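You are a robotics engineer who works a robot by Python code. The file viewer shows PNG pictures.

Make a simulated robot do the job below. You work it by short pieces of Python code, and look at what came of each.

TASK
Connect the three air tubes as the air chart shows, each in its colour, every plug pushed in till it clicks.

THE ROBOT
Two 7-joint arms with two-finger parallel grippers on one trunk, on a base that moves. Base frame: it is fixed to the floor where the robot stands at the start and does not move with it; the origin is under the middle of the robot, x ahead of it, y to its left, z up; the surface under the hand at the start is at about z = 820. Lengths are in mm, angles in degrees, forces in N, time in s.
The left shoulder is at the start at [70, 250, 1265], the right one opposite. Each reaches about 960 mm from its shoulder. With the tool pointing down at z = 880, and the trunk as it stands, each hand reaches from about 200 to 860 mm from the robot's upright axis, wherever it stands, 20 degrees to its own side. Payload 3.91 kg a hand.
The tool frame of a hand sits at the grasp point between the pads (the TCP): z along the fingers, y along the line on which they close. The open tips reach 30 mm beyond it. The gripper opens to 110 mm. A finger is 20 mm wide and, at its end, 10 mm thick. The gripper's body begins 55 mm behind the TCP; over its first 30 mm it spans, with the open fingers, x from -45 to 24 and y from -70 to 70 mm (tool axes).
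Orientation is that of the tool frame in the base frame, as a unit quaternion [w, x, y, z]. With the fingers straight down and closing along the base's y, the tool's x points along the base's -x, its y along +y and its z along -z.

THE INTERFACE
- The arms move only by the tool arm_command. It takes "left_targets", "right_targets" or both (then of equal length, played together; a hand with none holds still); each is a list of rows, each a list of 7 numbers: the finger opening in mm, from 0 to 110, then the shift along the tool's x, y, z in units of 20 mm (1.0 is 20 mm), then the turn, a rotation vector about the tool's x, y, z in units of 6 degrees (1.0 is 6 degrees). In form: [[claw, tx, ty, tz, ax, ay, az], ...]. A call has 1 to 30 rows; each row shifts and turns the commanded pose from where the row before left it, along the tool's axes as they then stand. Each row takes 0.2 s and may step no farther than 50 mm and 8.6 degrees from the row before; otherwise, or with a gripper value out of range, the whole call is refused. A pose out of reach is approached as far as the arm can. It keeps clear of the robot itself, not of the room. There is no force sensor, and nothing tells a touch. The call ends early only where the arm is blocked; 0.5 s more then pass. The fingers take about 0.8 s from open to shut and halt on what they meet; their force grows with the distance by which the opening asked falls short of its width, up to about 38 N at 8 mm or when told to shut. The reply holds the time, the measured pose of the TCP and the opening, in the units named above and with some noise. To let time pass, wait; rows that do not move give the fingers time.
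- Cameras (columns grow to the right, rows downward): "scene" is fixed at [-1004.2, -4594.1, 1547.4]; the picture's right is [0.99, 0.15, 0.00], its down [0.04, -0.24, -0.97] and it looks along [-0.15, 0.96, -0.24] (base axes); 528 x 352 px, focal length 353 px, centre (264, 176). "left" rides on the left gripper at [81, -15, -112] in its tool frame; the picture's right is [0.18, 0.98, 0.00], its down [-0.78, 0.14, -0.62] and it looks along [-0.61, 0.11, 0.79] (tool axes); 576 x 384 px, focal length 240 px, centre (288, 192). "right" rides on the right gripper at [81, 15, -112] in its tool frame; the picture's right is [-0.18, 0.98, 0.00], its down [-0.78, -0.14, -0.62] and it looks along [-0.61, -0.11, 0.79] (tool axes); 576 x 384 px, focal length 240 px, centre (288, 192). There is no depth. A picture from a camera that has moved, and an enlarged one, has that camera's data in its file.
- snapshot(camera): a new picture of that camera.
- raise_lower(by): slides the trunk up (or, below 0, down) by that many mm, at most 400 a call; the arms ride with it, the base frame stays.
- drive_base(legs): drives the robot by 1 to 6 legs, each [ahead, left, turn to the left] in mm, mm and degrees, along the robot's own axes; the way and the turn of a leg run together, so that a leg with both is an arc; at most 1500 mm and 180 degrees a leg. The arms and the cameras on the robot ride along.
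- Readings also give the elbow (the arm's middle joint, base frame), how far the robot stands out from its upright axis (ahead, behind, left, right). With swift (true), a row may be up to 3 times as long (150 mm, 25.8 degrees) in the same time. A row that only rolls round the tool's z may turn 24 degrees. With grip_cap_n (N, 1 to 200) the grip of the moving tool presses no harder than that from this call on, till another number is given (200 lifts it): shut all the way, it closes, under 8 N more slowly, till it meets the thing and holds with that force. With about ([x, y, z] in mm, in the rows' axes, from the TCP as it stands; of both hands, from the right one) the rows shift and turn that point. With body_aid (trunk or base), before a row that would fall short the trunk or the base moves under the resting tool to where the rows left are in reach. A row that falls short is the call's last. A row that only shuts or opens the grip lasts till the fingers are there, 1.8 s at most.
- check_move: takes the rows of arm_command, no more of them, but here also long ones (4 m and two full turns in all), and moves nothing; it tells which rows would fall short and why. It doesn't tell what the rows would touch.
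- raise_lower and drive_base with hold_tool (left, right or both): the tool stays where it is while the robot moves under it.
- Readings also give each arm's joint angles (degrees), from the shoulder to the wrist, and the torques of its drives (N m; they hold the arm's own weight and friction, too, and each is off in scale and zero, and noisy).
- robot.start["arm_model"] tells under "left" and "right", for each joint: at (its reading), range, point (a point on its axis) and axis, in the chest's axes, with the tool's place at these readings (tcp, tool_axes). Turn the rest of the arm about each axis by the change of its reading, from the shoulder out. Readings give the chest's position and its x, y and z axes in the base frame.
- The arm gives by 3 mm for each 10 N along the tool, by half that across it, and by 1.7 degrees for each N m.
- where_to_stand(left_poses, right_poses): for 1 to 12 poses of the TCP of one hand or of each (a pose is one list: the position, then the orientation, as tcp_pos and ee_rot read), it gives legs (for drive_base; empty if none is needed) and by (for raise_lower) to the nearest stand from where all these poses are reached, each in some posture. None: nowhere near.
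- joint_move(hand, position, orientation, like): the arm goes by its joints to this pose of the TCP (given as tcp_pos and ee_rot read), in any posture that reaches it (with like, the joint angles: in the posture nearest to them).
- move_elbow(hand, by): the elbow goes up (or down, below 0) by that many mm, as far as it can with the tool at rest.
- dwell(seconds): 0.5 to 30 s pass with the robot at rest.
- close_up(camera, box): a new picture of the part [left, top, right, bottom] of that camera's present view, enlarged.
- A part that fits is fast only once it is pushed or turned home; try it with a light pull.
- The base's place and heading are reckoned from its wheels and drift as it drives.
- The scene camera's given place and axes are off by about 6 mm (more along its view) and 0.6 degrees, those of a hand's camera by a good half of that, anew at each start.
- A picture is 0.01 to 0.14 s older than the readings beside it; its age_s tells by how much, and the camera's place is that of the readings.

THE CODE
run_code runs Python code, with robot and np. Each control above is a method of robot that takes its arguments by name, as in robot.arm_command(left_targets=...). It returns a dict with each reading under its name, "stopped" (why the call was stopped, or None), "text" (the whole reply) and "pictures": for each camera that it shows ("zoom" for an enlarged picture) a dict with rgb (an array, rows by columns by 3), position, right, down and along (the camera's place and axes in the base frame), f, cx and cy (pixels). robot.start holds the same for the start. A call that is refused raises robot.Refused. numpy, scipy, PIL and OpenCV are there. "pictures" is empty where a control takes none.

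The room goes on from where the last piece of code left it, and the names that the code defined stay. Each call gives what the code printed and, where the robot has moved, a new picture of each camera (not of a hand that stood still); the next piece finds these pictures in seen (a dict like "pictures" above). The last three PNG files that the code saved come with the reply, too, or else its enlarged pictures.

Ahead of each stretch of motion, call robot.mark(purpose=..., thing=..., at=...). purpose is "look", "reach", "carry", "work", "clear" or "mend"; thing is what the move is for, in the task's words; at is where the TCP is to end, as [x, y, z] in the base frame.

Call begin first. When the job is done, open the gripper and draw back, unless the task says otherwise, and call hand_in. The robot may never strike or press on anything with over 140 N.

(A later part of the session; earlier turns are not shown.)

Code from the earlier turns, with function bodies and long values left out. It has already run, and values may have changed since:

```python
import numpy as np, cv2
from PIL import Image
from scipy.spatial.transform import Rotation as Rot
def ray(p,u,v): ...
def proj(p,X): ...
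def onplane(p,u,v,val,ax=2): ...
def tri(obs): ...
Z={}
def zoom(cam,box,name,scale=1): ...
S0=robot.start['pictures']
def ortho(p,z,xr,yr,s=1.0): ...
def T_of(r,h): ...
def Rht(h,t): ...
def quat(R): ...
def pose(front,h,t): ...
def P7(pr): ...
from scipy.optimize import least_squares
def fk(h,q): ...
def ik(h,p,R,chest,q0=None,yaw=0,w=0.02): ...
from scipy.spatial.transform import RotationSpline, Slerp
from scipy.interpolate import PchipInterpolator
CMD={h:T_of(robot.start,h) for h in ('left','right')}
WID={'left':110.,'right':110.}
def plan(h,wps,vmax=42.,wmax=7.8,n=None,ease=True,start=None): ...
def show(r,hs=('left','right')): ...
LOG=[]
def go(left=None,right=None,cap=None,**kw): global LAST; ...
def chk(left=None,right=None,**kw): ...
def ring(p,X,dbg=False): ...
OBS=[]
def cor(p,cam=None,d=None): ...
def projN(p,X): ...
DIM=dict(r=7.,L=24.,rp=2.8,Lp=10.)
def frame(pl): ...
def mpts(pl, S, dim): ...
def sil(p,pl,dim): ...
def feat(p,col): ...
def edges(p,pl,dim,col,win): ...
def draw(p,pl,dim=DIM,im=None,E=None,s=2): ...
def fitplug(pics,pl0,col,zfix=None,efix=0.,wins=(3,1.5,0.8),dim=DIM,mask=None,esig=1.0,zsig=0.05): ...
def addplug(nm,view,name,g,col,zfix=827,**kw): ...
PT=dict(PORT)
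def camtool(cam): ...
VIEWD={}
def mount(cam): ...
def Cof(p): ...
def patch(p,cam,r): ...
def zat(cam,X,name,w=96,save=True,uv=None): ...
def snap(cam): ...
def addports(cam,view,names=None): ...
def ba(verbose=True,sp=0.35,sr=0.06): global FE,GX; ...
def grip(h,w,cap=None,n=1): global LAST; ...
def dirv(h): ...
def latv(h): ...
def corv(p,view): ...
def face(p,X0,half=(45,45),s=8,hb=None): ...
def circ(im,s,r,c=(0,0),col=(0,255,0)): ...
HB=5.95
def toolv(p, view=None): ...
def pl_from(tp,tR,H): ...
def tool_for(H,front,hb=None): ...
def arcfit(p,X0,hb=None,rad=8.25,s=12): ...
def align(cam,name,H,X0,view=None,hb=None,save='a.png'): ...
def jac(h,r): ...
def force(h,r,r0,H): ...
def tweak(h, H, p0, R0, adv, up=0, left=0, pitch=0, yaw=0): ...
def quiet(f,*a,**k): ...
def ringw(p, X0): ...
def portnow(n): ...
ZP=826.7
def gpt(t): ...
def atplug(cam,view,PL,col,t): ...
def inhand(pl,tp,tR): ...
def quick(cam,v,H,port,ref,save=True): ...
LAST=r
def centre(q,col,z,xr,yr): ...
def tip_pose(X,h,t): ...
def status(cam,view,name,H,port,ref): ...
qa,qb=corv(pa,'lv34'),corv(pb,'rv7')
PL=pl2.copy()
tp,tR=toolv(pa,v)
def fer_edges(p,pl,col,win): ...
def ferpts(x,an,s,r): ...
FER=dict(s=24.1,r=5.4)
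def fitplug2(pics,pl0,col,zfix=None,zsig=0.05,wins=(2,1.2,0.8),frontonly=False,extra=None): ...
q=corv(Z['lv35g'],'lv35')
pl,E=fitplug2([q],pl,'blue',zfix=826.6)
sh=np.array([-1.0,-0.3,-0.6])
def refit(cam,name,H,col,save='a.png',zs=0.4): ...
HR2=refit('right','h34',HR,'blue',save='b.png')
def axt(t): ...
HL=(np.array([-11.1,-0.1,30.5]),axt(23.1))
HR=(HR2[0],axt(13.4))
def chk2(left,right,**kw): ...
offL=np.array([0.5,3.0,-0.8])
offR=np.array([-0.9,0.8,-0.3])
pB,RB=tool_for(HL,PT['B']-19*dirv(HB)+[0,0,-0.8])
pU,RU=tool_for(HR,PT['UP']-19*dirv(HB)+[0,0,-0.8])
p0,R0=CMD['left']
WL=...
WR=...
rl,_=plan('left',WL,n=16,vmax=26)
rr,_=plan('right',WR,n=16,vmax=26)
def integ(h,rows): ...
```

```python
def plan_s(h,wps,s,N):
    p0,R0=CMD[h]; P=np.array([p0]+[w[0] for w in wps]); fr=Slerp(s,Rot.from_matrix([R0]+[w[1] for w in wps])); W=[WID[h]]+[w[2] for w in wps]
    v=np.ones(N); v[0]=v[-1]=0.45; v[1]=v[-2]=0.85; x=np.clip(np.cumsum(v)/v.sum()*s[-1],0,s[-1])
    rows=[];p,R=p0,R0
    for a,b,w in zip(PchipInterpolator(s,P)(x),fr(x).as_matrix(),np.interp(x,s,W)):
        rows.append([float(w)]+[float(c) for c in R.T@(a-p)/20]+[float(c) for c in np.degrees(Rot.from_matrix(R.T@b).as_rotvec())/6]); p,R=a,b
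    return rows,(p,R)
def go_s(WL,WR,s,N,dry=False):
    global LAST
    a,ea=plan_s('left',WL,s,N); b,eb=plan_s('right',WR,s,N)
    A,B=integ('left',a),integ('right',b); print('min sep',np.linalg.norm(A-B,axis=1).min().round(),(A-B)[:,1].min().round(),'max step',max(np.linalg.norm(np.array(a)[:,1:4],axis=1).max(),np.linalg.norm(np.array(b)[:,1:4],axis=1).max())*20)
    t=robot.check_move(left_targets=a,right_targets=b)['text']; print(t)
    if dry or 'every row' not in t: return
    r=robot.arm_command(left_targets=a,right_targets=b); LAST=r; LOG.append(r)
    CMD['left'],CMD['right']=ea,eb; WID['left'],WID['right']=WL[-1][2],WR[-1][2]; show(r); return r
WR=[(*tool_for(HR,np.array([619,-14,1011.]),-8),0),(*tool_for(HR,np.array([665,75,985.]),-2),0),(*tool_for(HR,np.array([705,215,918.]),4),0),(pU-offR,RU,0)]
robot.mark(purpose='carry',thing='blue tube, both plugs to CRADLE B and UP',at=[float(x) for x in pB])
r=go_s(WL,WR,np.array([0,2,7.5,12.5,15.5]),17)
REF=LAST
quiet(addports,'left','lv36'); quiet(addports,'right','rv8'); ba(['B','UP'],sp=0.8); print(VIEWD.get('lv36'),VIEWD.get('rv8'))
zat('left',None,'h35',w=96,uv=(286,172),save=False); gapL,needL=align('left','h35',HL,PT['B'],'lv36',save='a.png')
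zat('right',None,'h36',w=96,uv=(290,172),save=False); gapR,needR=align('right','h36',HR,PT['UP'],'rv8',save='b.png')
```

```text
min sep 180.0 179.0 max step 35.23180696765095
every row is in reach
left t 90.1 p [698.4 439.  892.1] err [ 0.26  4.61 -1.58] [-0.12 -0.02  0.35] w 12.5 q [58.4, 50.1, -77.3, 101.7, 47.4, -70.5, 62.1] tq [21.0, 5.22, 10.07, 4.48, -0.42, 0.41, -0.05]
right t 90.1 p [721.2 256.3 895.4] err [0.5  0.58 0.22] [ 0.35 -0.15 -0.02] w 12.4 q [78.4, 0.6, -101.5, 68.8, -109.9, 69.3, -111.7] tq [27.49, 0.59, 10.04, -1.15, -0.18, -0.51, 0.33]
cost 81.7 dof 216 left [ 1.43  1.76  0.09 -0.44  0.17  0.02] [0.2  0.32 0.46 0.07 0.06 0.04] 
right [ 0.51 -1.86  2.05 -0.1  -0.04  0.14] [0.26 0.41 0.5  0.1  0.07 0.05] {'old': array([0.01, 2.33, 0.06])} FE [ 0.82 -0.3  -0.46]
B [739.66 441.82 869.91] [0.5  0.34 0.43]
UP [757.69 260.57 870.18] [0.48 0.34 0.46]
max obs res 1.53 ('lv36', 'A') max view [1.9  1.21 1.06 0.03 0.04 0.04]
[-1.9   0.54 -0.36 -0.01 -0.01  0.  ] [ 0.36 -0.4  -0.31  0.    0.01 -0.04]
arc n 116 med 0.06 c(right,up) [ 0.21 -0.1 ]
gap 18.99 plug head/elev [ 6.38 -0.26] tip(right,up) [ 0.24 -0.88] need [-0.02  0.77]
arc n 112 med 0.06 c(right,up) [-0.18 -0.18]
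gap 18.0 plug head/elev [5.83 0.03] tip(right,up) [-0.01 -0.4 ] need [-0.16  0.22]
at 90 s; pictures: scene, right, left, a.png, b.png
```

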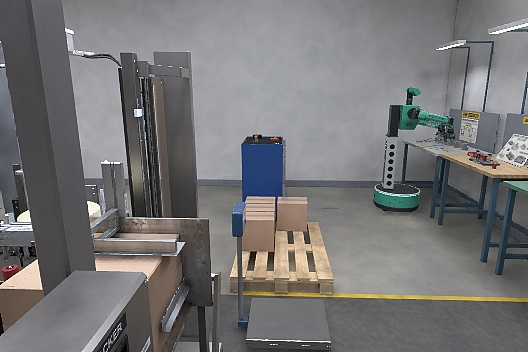

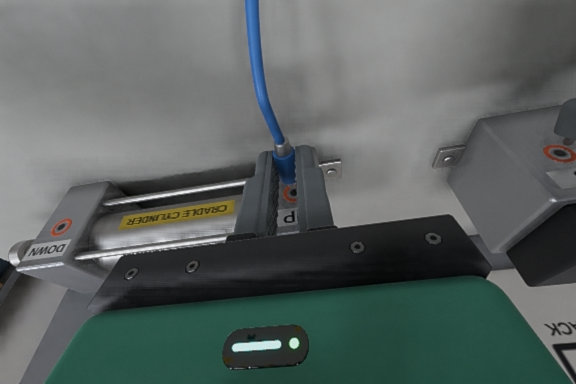

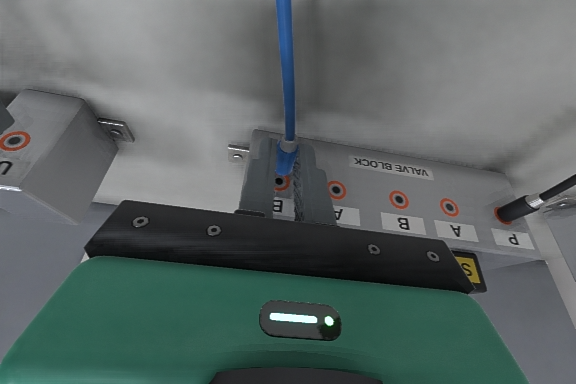

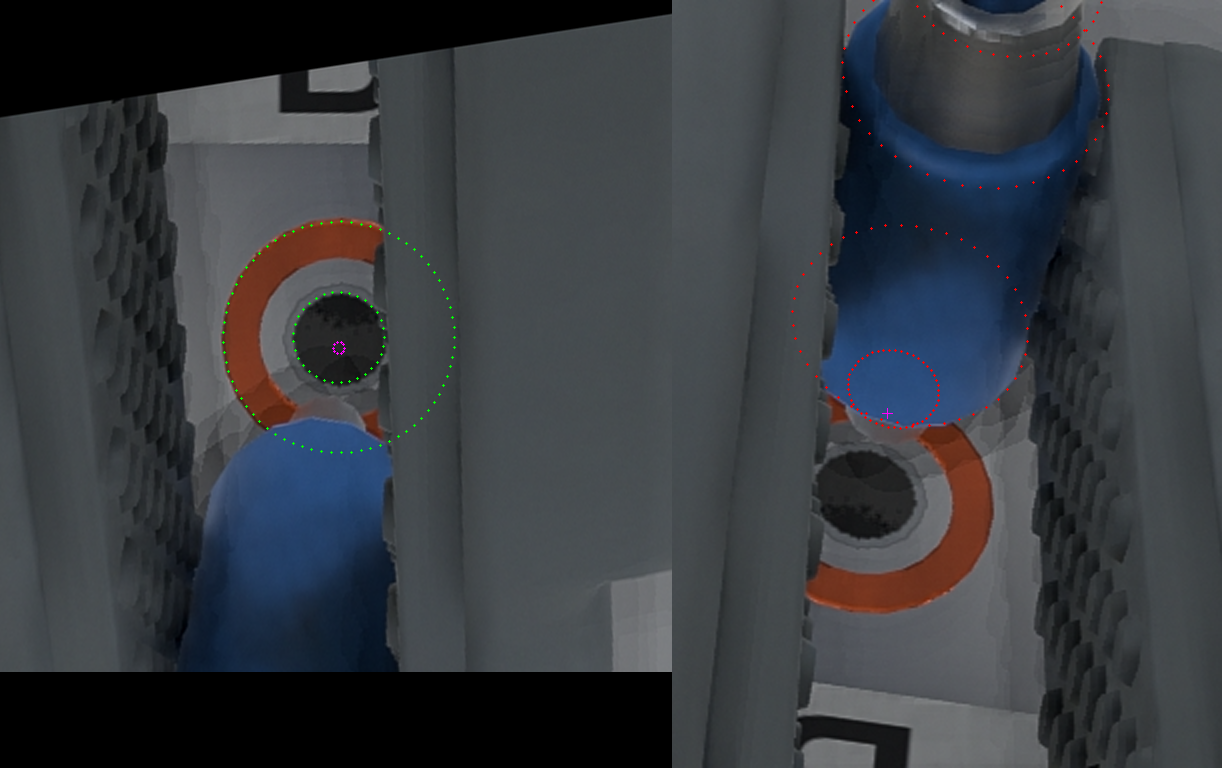

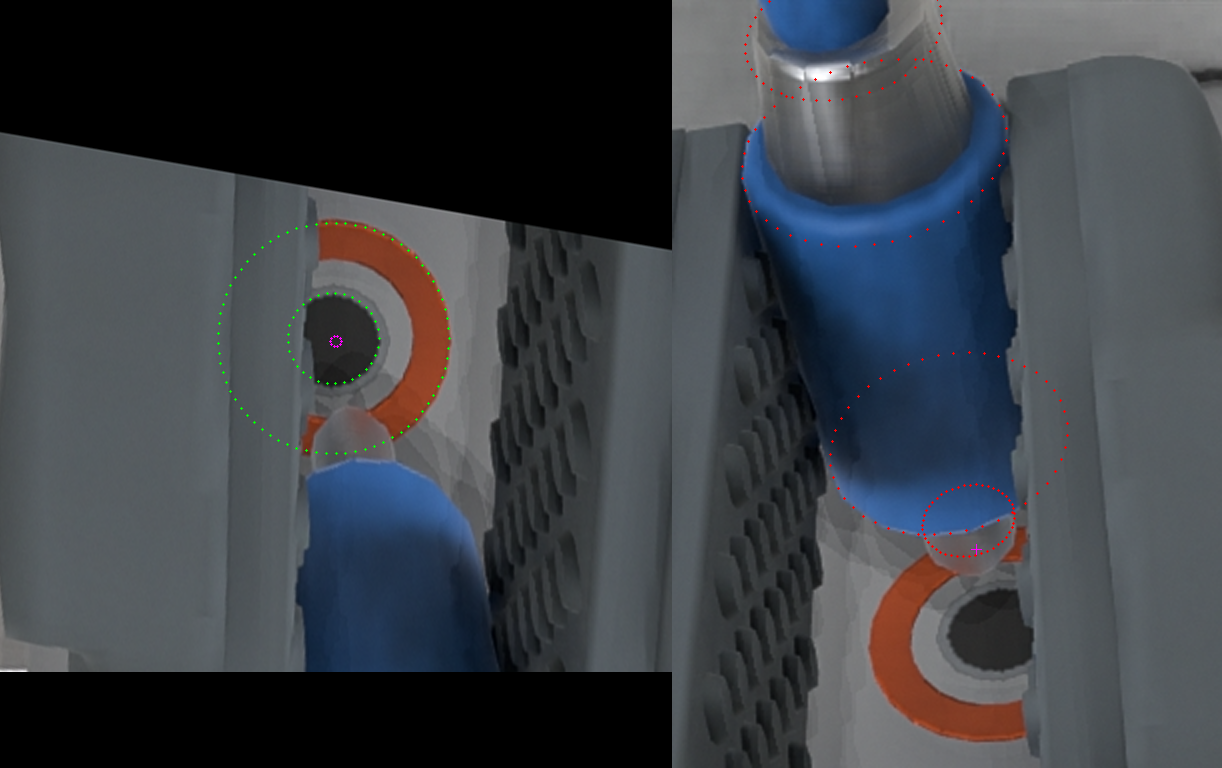

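```python
OBS[:]=[o for o in OBS if not(o[1]=='lv36' and o[2]=='A')]
H=HL; p0,R0=CMD['left']; PS=(p0,R0); G0=gapL
robot.mark(purpose='work',thing='push blue plug into CRADLE B',at=[float(x) for x in PS[0]+18*dirv(HB)])
r=go(left=[(*tweak('left',H,*PS,5,yaw=-0.4),0),(*tweak('left',H,*PS,G0-2,up=0.2,pitch=0.6,yaw=-0.3),0),(*tweak('left',H,*PS,G0+8,up=0.3,pitch=1.0,yaw=-0.2),0)],vmax=3.5)
g,F=quick('left','lv37',H,'B',REF)
```

```text
left t 92.1 p [716.4 439.2 894. ] err [-8.16  1.98  0.41] [-0.22  1.11 -0.04] w 12.5 q [59.1, 48.6, -76.8, 97.9, 48.9, -69.7, 59.0] tq [28.49, 5.76, 15.03, -2.11, -3.83, 2.52, -0.04]
gap 2.45 F [23.37  0.27 -3.71] j6 2.52 head/elev [ 5.6  -0.22] ringw 2.2 w 12.5 view lv37
at 92 s; pictures: scene, left, a.png
```

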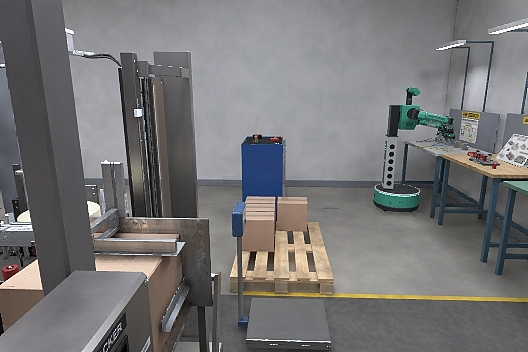

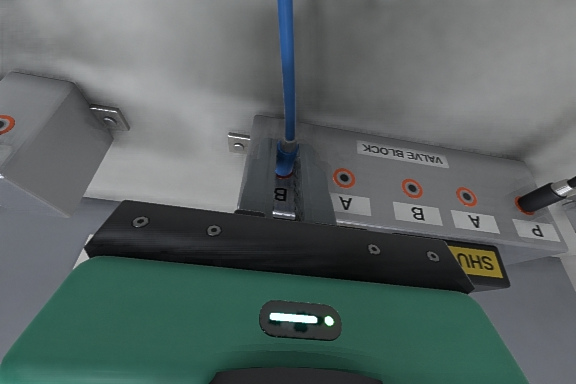

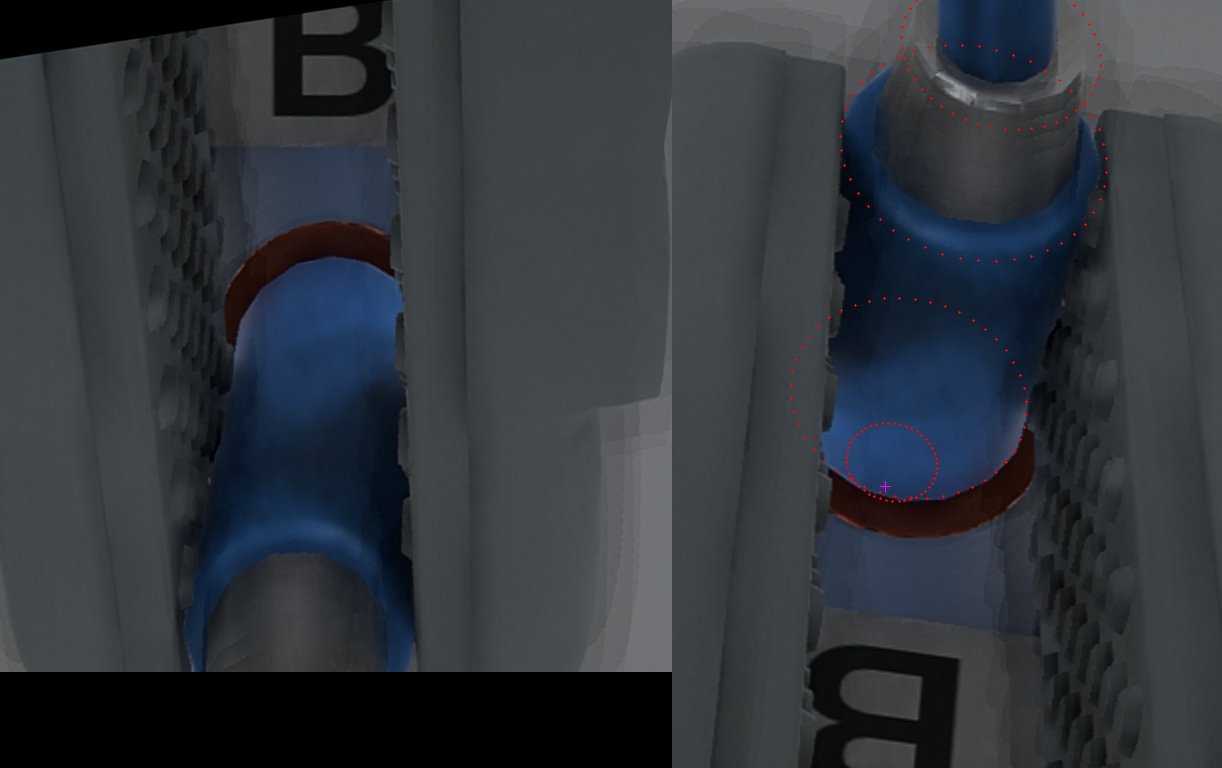

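```python
robot.mark(purpose='work',thing='light pull on blue plug in CRADLE B',at=[float(x) for x in PS[0]+15*dirv(HB)])
r=go(left=[(*tweak('left',H,*PS,G0-3.0,up=0.3,yaw=-0.3),0)],vmax=4)
g,F=quick('left','lv38',H,'B',REF)
```

```text
left t 93.0 p [716.2 439.2 893.9] err [ 2.17  3.04 -0.08] [ 0.03 -0.13 -0.03] w 12.5 q [58.8, 49.1, -76.6, 99.0, 48.2, -69.8, 59.6] tq [18.77, 5.12, 8.92, 5.62, 0.21, 0.16, -0.04]
gap 2.19 F [-3.42 -0.52 -0.68] j6 0.16 head/elev [ 5.64 -0.03] ringw 2.25 w 12.5 view lv38
at 93 s; pictures: scene, a.png
```

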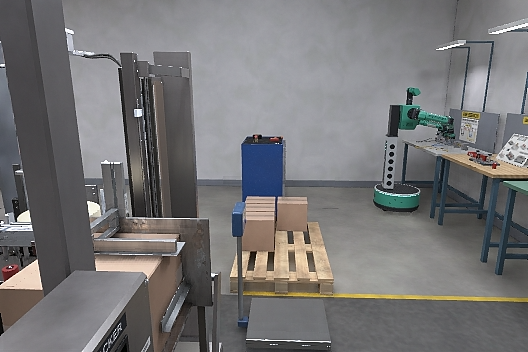

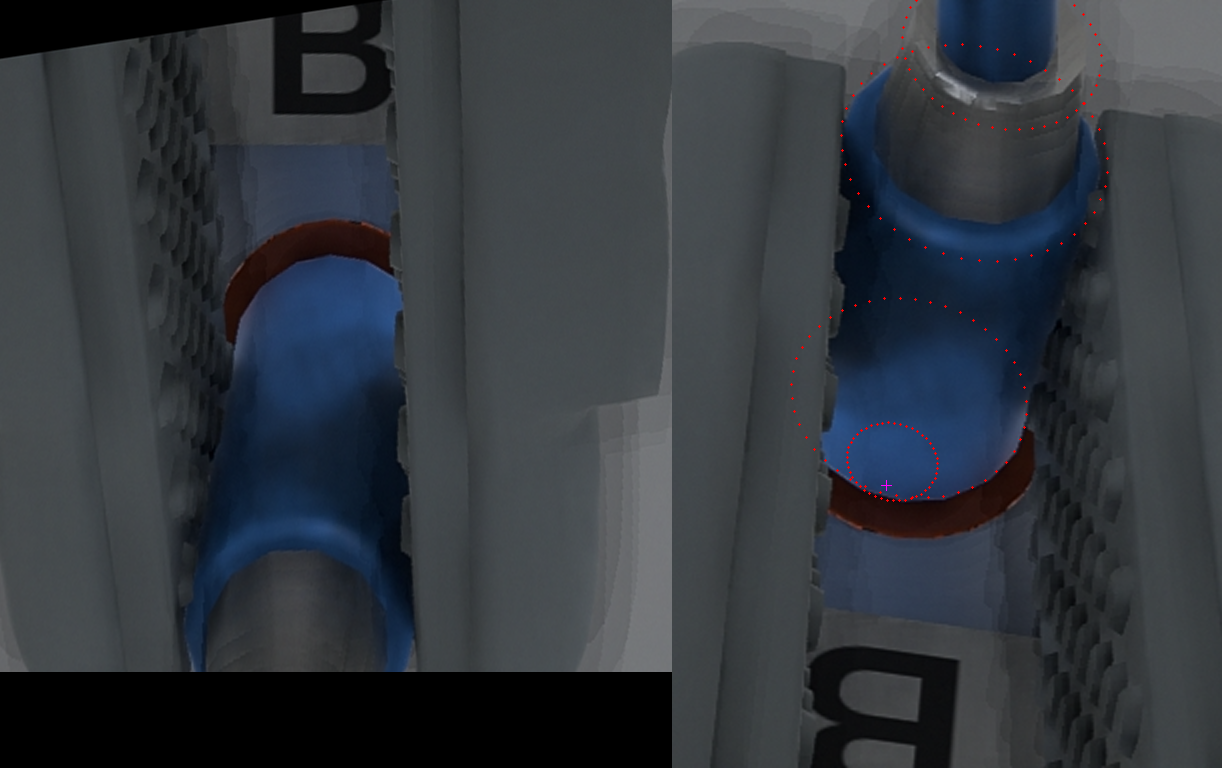

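```python
pa,Ra=CMD['left']
robot.mark(purpose='clear',thing='blue plug in CRADLE B',at=[float(x) for x in pa-80*Ra[:,2]+[-25,25,0]])
quiet(grip,'left',34)
r=go(left=[(pa-30*Ra[:,2],Ra,36),(pa-85*Ra[:,2]+[-25,25,0],Ra,36)],vmax=30)
REF=LAST
quiet(addports,'left','lv39'); quiet(addports,'right','rv9'); ba(False,sp=0.8)
p=zat('left',PT['B']-10*dirv(HB),'o5',w=72,save=False)
Image.fromarray(draw(corv(p,'lv39'),np.r_[PT['B'],HB,0],s=1)).save('a.png')
zat('right',None,'h37',w=96,uv=(290,172),save=False); gapR,needR=align('right','h37',HR,PT['UP'],'rv9',save='b.png')
```

```text
left t 95.4 p [655.6 461.2 971.5] err [-0.24  3.33 -0.67] [-0.35 -0.15  0.13] w 35.9 q [61.4, 58.9, -73.4, 114.0, 53.0, -76.4, 61.9] tq [17.55, 6.11, 9.53, 3.63, -0.46, 0.39, -0.06]
arc n 115 med 0.09 c(right,up) [-0.06 -0.43]
gap 18.79 plug head/elev [5.85 0.08] tip(right,up) [-0.03 -0.16] need [-0.03 -0.27]
at 95 s; pictures: scene, left, a.png, b.png
```

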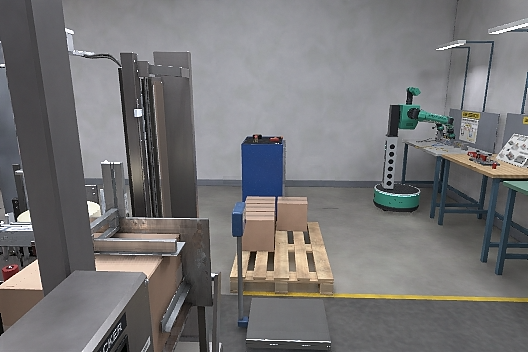

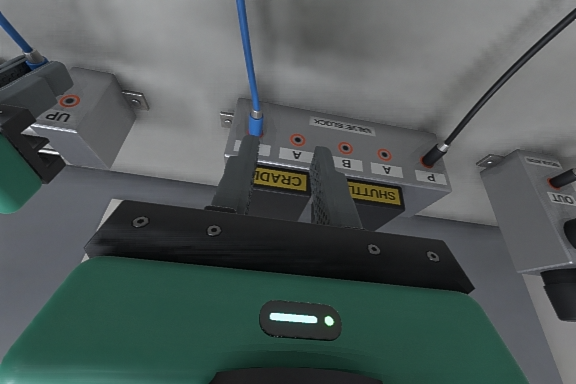

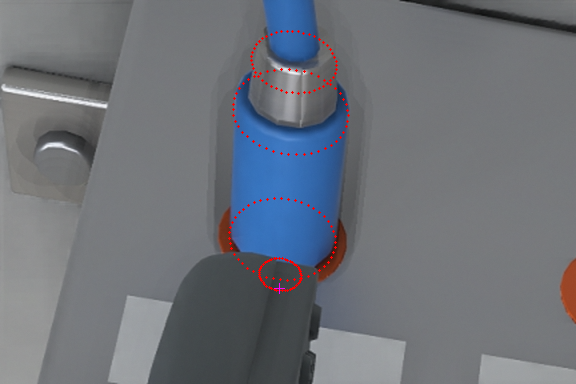

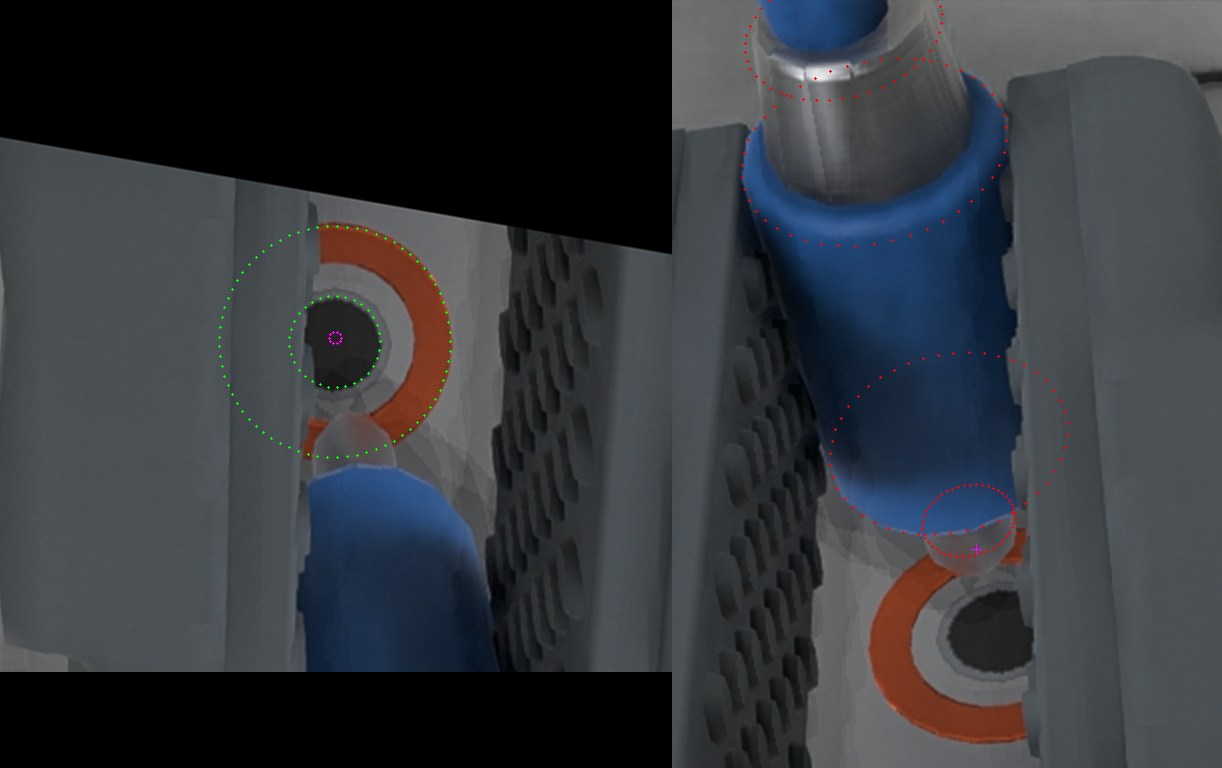

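```python
H=HR; p0,R0=CMD['right']; PS=(p0+[0,0,-0.3],R0); G0=18.4
robot.mark(purpose='work',thing='push blue plug into cylinder UP',at=[float(x) for x in PS[0]+17*dirv(HB)])
r=go(right=[(*tweak('right',H,*PS,5),0),(*tweak('right',H,*PS,G0-2,up=0.2,pitch=0.6),0),(*tweak('right',H,*PS,G0+8,up=0.3,pitch=1.0),0)],vmax=3.5)
g,F=quick('right','rv10',H,'UP',REF)
```

```text
right t 97.2 p [739.6 259.1 896. ] err [-6.91  0.69  1.16] [-0.35  1.16  0.02] w 12.4 q [77.9, -1.5, -101.2, 62.6, -108.5, 68.8, -116.0] tq [33.29, 1.72, 11.07, -5.39, -2.46, -1.94, 0.19]
gap -0.25 F [13.33  1.86  0.25] j6 -1.94 head/elev [ 5.96 -0.24] ringw 1.85 w 12.4 view rv10
at 97 s; pictures: scene, right, a.png
```

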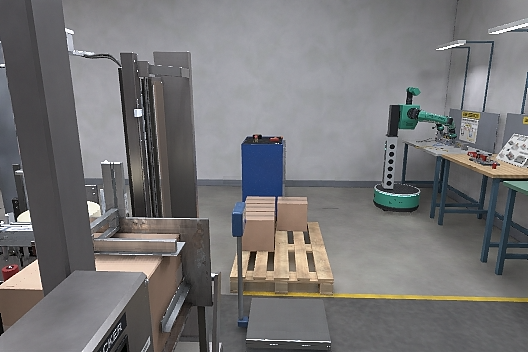

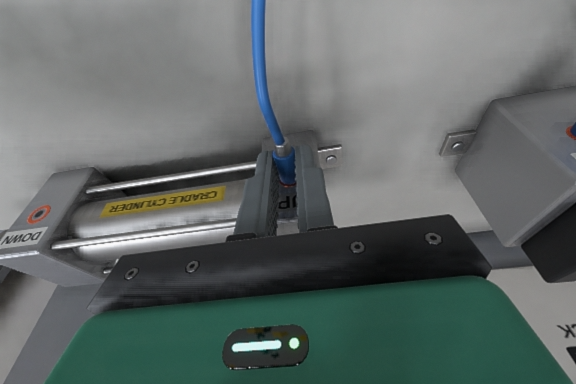

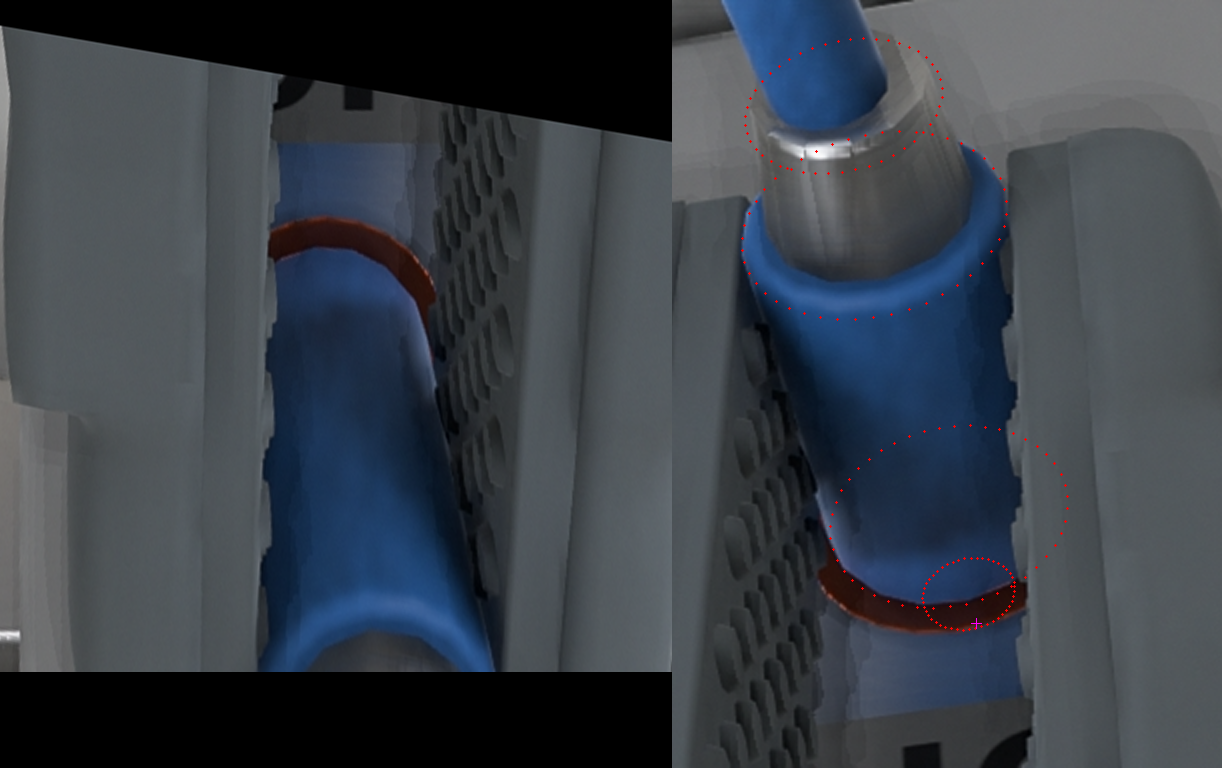

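```python
robot.mark(purpose='work',thing='light pull on blue plug in UP',at=[float(x) for x in PS[0]+16*dirv(HB)])
r=go(right=[(*tweak('right',H,*PS,G0-2.0,up=0.2),0)],vmax=4)
g,F=quick('right','rv11',H,'UP',REF)
```

```text
right t 98.1 p [739.4 258.9 895.8] err [2.39 1.48 0.72] [ 0.13 -0.27 -0.05] w 12.4 q [78.1, -0.7, -101.3, 64.5, -109.3, 68.4, -114.7] tq [27.3, -1.5, 9.29, 0.6, 0.75, 0.38, 0.36]
gap -0.34 F [-6.84 -1.17  2.79] j6 0.38 head/elev [5.86 0.22] ringw 1.9 w 12.4 view rv11
at 98 s; pictures: scene, a.png
```

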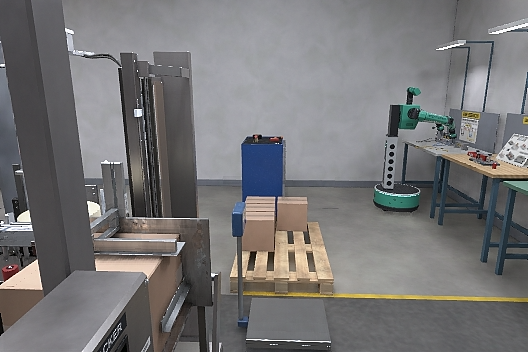

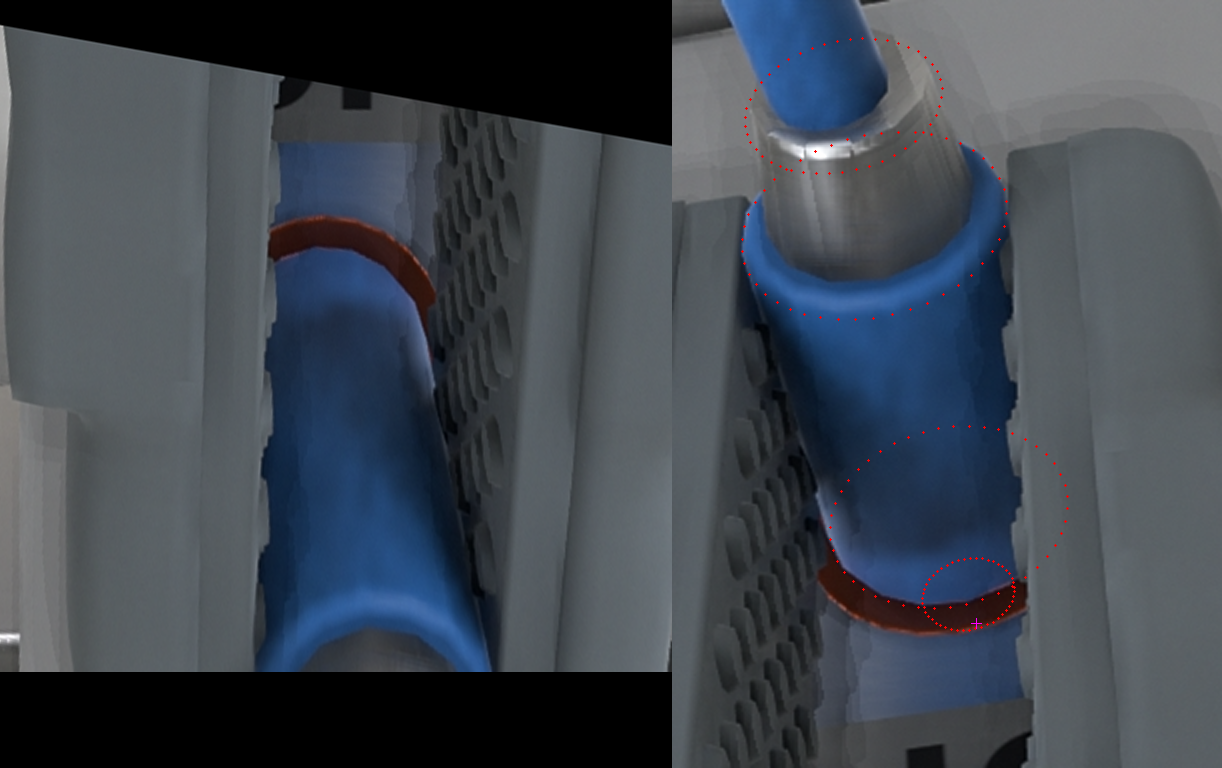

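```python
pa,Ra=tweak('right',H,*PS,G0-0.5,up=0.2)
robot.mark(purpose='clear',thing='blue plug in UP',at=[float(x) for x in pa-75*Ra[:,2]+[-20,-15,0]])
quiet(go,right=[(pa,Ra,0)])
quiet(grip,'right',34)
r=go(right=[(pa-30*Ra[:,2],Ra,36),(pa-75*Ra[:,2]+[-20,-15,0],Ra,36)],vmax=30)
quiet(addports,'right','rv12'); ba(False,sp=0.8)
p=zat('right',PT['UP']-10*dirv(HB),'o6',w=72,save=False)
Image.fromarray(draw(corv(p,'rv12'),np.r_[PT['UP'],HB,0],s=1)).save('a.png')
u,v=proj(S0['scene'],[580,100,860]); p=zoom('scene',[u-24,v-12,u+24,v+20],'s12',2)
for n in ('sA','sB','A','DOWN'): print(n,2*proj(p,PT[n]))
```

```text
right t 100.8 p [702.9 241.1 968.4] err [1.69 0.33 0.36] [0.09 0.18 0.06] w 35.6 q [84.4, 5.1, -99.0, 79.0, -106.7, 75.0, -108.5] tq [26.34, 0.21, 10.55, -1.69, -0.1, -0.3, 0.28]
s12 (352, 528, 3) 3879.4 -1716.0 484.0
sA [524.77 143.88]
sB [557.53 154.12]
A [596.75 166.36]
DOWN [941.02 273.56]
at 101 s; pictures: scene, right, a.png, s12.png
```

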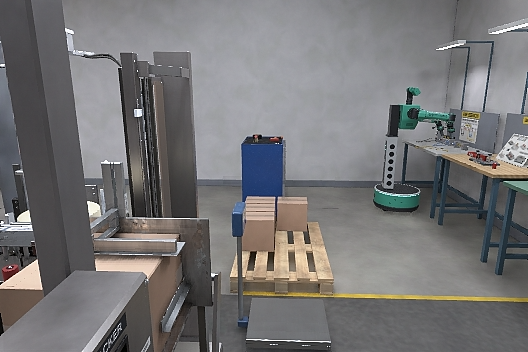

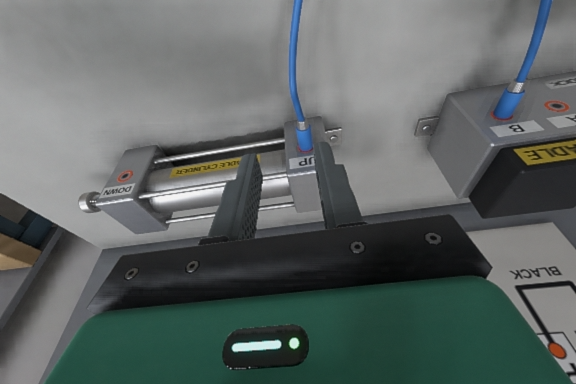

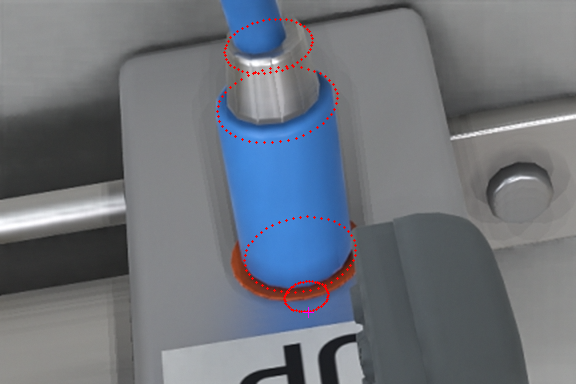

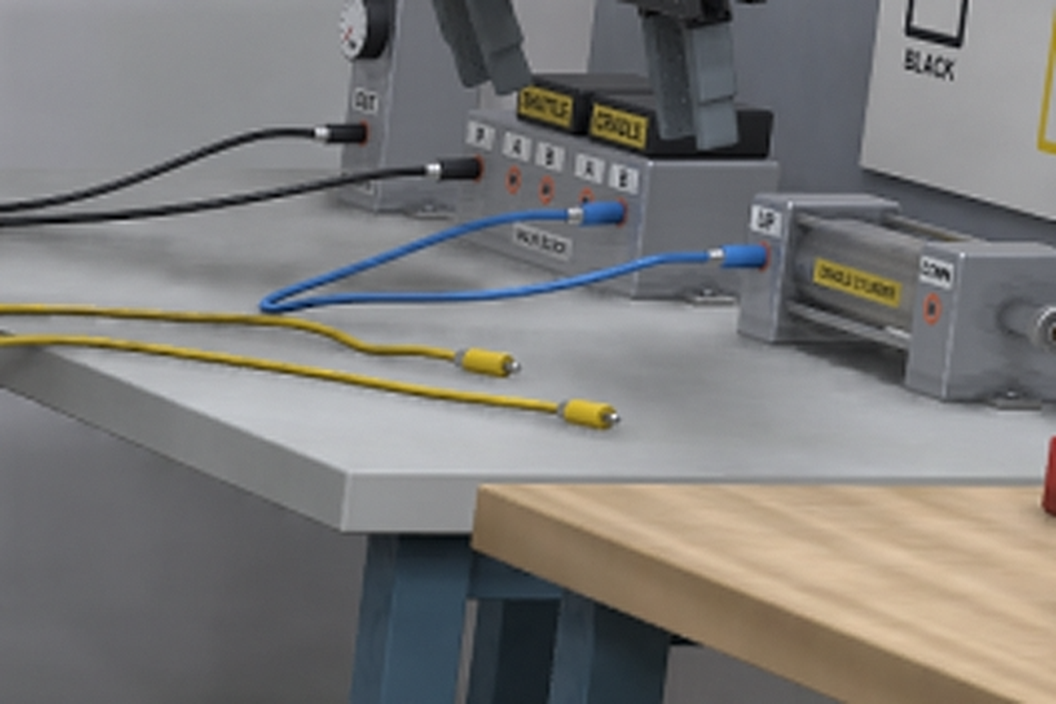

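```python
p=dict(Z['s12']); b=np.mean([np.array([513,180])-[524.8,143.9],np.array([546,189])-[557.5,154.1],np.array([932,309])-[941,273.6]],0); print(b)
for n,(u,v) in dict(y1front=(506,364),y1rear=(465,360),y2front=(606,416),y2rear=(566,411),blueapex=(264,308)).items():
    print(n,onplane(p,(u-b[0])/2,(v-b[1])/2,ZP if n[0]=='y' else 823))
# last sight of the right-hand yellow plug by the right camera
q=cor(Z['rv7b']); print(seen.keys())
```

```text
[-10.77  35.47]
y1front [572.94 106.97 826.7 ]
y1rear [554.41 118.54 826.7 ]
y2front [567.61 -73.2  826.7 ]
y2rear [551.46 -59.01 826.7 ]
blueapex [507.24 330.95 823.  ]
dict_keys(['scene', 'right', 'left'])
at 101 s; pictures: none, as the robot has not moved
```

```python
pr,Rr=pose((568,-73,ZP),-53,13); pl_,Rl=pose((573,107,ZP),-45,15)
robot.mark(purpose='reach',thing='yellow tube, both plugs',at=[float(x) for x in pr])
WR=[(np.array([620,80,975.]),Rht(-25,13),36),(pr+[-4,5,70],Rr,36)]
WL=[(np.array([600,385,990.]),Rht(-15,18),36),(pl_+[-15,130,120],Rht(-42,15),36)]
r=go_s(WL,WR,np.array([0,5.,10]),12)
```

```text
min sep 232.0 228.0 max step 35.05704031871935
every row is in reach
left t 104.3 p [542.8 252.9 972. ] err [-1.25  1.95 -0.27] [ 0.06 -0.03  0.17] w 35.9 q [65.3, 40.4, -81.0, 124.3, 60.5, -83.0, 40.2] tq [18.94, 2.41, 8.83, 4.04, -0.42, 0.57, -0.04]
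right t 104.3 p [550.6 -54.5 924.8] err [-2.09 -1.51  2.62] [-0.04  0.07  0.17] w 35.6 q [79.2, 45.5, -103.3, 120.6, -117.5, 84.7, -47.4] tq [19.42, 2.49, 9.09, 0.08, -0.05, -0.26, 0.25]
at 104 s; pictures: scene, right, left
```

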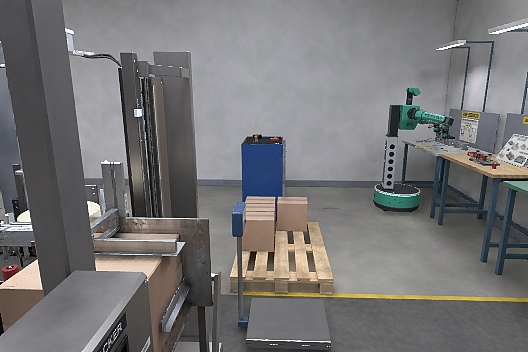

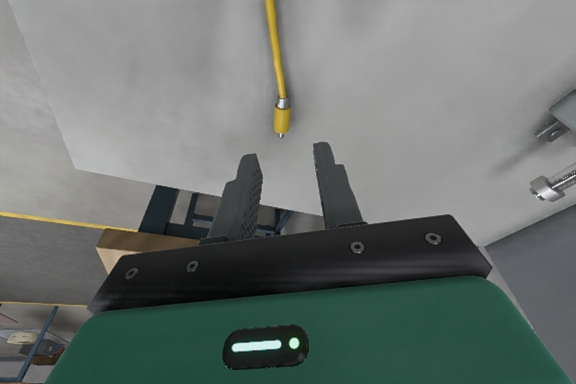

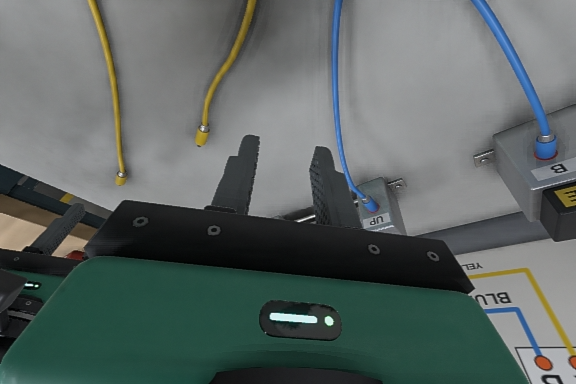

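```python
sr,sl=snap('right'),snap('left')
def guess(s,f,b):
    f=onplane(s,*f,ZP); b=onplane(s,*b,ZP); return np.r_[f,np.degrees(np.arctan2(*(f-b)[[1,0]])),0]
g2=guess(sr,(281,128),(283,105)); g1=guess(sl,(201,141),(204,129)); print(g1,g2)
pa=zat('right',g2[:3]-10*dirv(g2[3]),'rv13y',w=96,save=False); pb=zat('left',g2[:3]-10*dirv(g2[3]),'lv40y2',w=60,save=False); pc=zat('left',g1[:3]-10*dirv(g1[3]),'lv40y1',w=60,save=False)
Y2,E=fitplug([cor(pa)],g2,'yellow',zfix=ZP,wins=(5,3,1.5,1),esig=0.1); Y2f,E=fitplug2([cor(pa)],Y2,'yellow',zfix=ZP)
Y2s,E2=fitplug([cor(pa),cor(pb)],Y2,'yellow',wins=(4,2,1),esig=0.1)
Y1,E1=fitplug([cor(pc)],g1,'yellow',zfix=ZP,wins=(6,4,2,1),esig=0.1); Y1f,E1=fitplug2([cor(pc)],Y1,'yellow',zfix=ZP)
Image.fromarray(np.hstack([draw(cor(pa),Y2f,E=E[0],s=1),draw(cor(pc),Y1f,E=E1[0],s=1)])).save('a.png')
```

```text
[567.8   99.78 826.7  -57.58   0.  ] [562.76 -81.94 826.7  -68.34   0.  ]
plug [563.65 -82.51 826.69 -66.55  -0.  ] n 46 med res mm 0.111
plug2 [563.6  -82.41 826.69 -66.49  -1.2 ] n 69 med 0.103
plug [562.48 -80.54 829.65 -66.6   -0.  ] n 76 med res mm 0.195
plug [567.96  98.68 826.69 -58.5   -0.  ] n 46 med res mm 0.061
plug2 [567.82  98.91 826.69 -58.64  -2.67] n 69 med 0.056
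at 104 s; pictures: a.png
```

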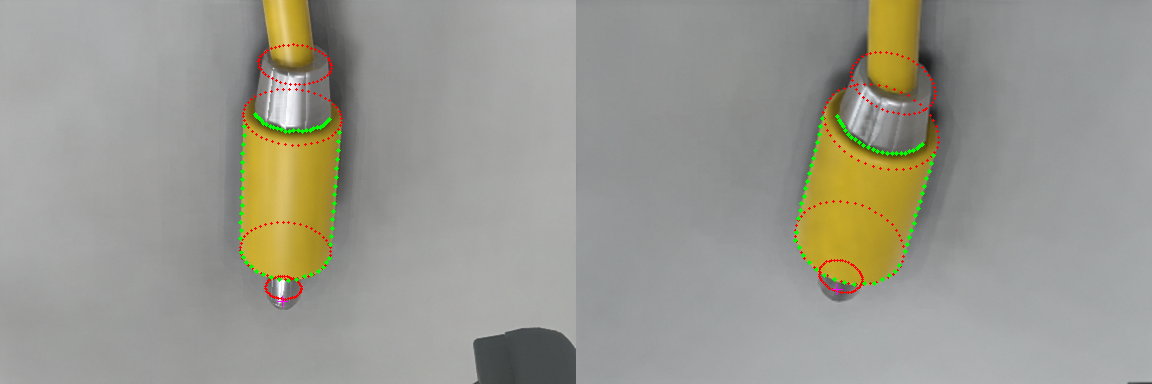

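```python
offR=np.array([-1.8,-1.2,1.5]); p,R=pose(Y2[:3],Y2[3],13)
r=go(right=[(p-offR+[-2,4,30],R,32),(p-offR,R,30)],vmax=22)
pl,tp,tR=atplug('right','rv14',Y2,'yellow',13)
```

```text
right t 105.7 p [555.6 -64.4 852.4] err [-2.37 -0.33  1.73] [ 0.24  0.33 -0.15] w 29.8 q [72.4, 43.3, -105.2, 112.5, -121.4, 80.9, -36.5] tq [20.3, 3.33, 9.27, 0.71, -0.12, -0.23, 0.23]
view None
plug [562.81 -82.51 826.71 -67.24  -0.  ] n 46 med res mm 0.048
in tool [-13.37  -0.52  29.35] want [-12.58   0.    29.05] low corner z 820.9360469811952 off [-2.37 -0.33  1.73] shift needed [-0.14 -0.97 -0.11]
at 106 s; pictures: scene, right, a.png
```

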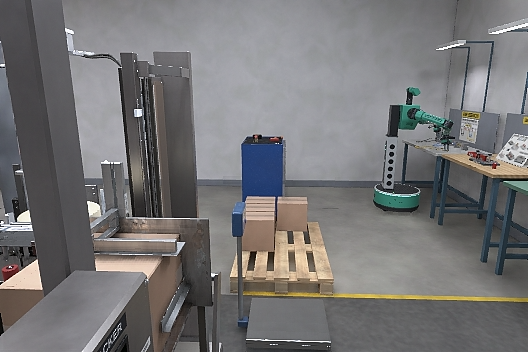

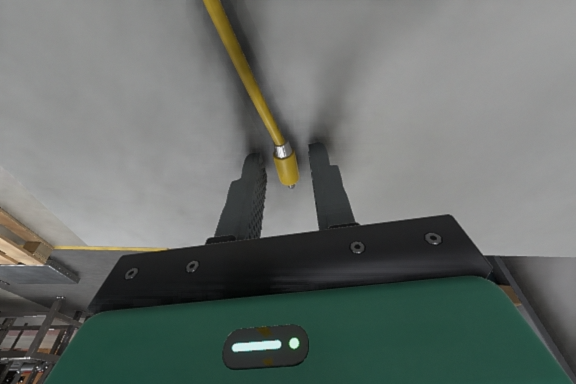

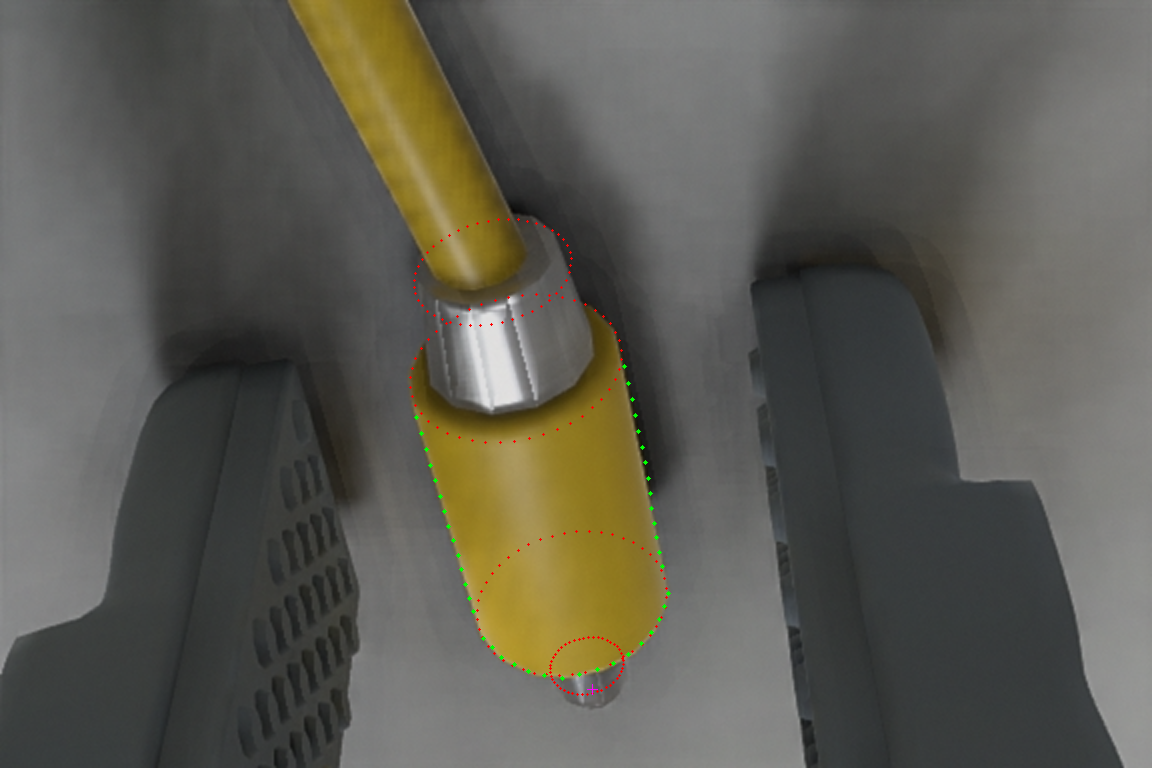

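```python
HR=inhand(pl,tp,tR)
grip('right',0)
zat('right',None,'h40',w=96,uv=(290,168),save=False); p=Z['h40']
Image.fromarray(draw(cor(p),pl_from(p['tcp'],p['Rt'],HR))).save('a.png')
assert 11<LAST['right_width']<14
robot.mark(purpose='carry',thing='yellow tube, first plug toward cylinder DOWN; left hand to the second plug',at=[655,-78,930])
p0,R0=CMD['right']; pl_,Rl=pose(Y1[:3],Y1[3],14); q0,Q0=CMD['left']
WR=[(p0+[6,-2,26],R0,0),(*tool_for(HR,np.array([675,-85,905.]),-25),0)]
WL=[(q0+[1,-8,-3],Q0,36),(pl_+[-4,6,62],Rl,34)]
r=go_s(WL,WR,np.array([0,2.5,10.]),11)
zat('right',None,'h41',w=96,uv=(290,168),save=False); p=Z['h41']
Image.fromarray(draw(cor(p),pl_from(p['tcp'],p['Rt'],HR))).save('b.png')
```

```text
right t 106.3 p [555.7 -64.6 852.6] err [-2.27 -0.53  1.93] [ 0.15  0.39 -0.16] w 12.5 q [72.5, 43.3, -105.2, 112.5, -121.4, 80.9, -36.6] tq [19.97, 3.97, 8.52, 0.66, -0.13, -0.18, 0.23]
min sep 224.0 198.0 max step 24.850268515340595
every row is in reach
left t 109.1 p [554.3 122.8 913.4] err [ 0.4   1.7  -0.82] [ 0.13  0.1  -0.01] w 34.7 q [63.7, 21.0, -86.8, 107.8, 58.0, -79.0, 28.1] tq [21.35, -0.55, 9.72, 5.23, -0.34, 0.61, -0.05]
right t 109.1 p [655.5 -77.  932.1] err [-1.84 -0.24  1.41] [0.01 0.1  0.  ] w 12.5 q [83.5, 45.0, -104.1, 105.6, -113.1, 73.2, -88.5] tq [21.89, 2.89, 10.41, -1.09, -0.27, -0.43, 0.33]
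at 109 s; pictures: scene, right, left, a.png, b.png
```

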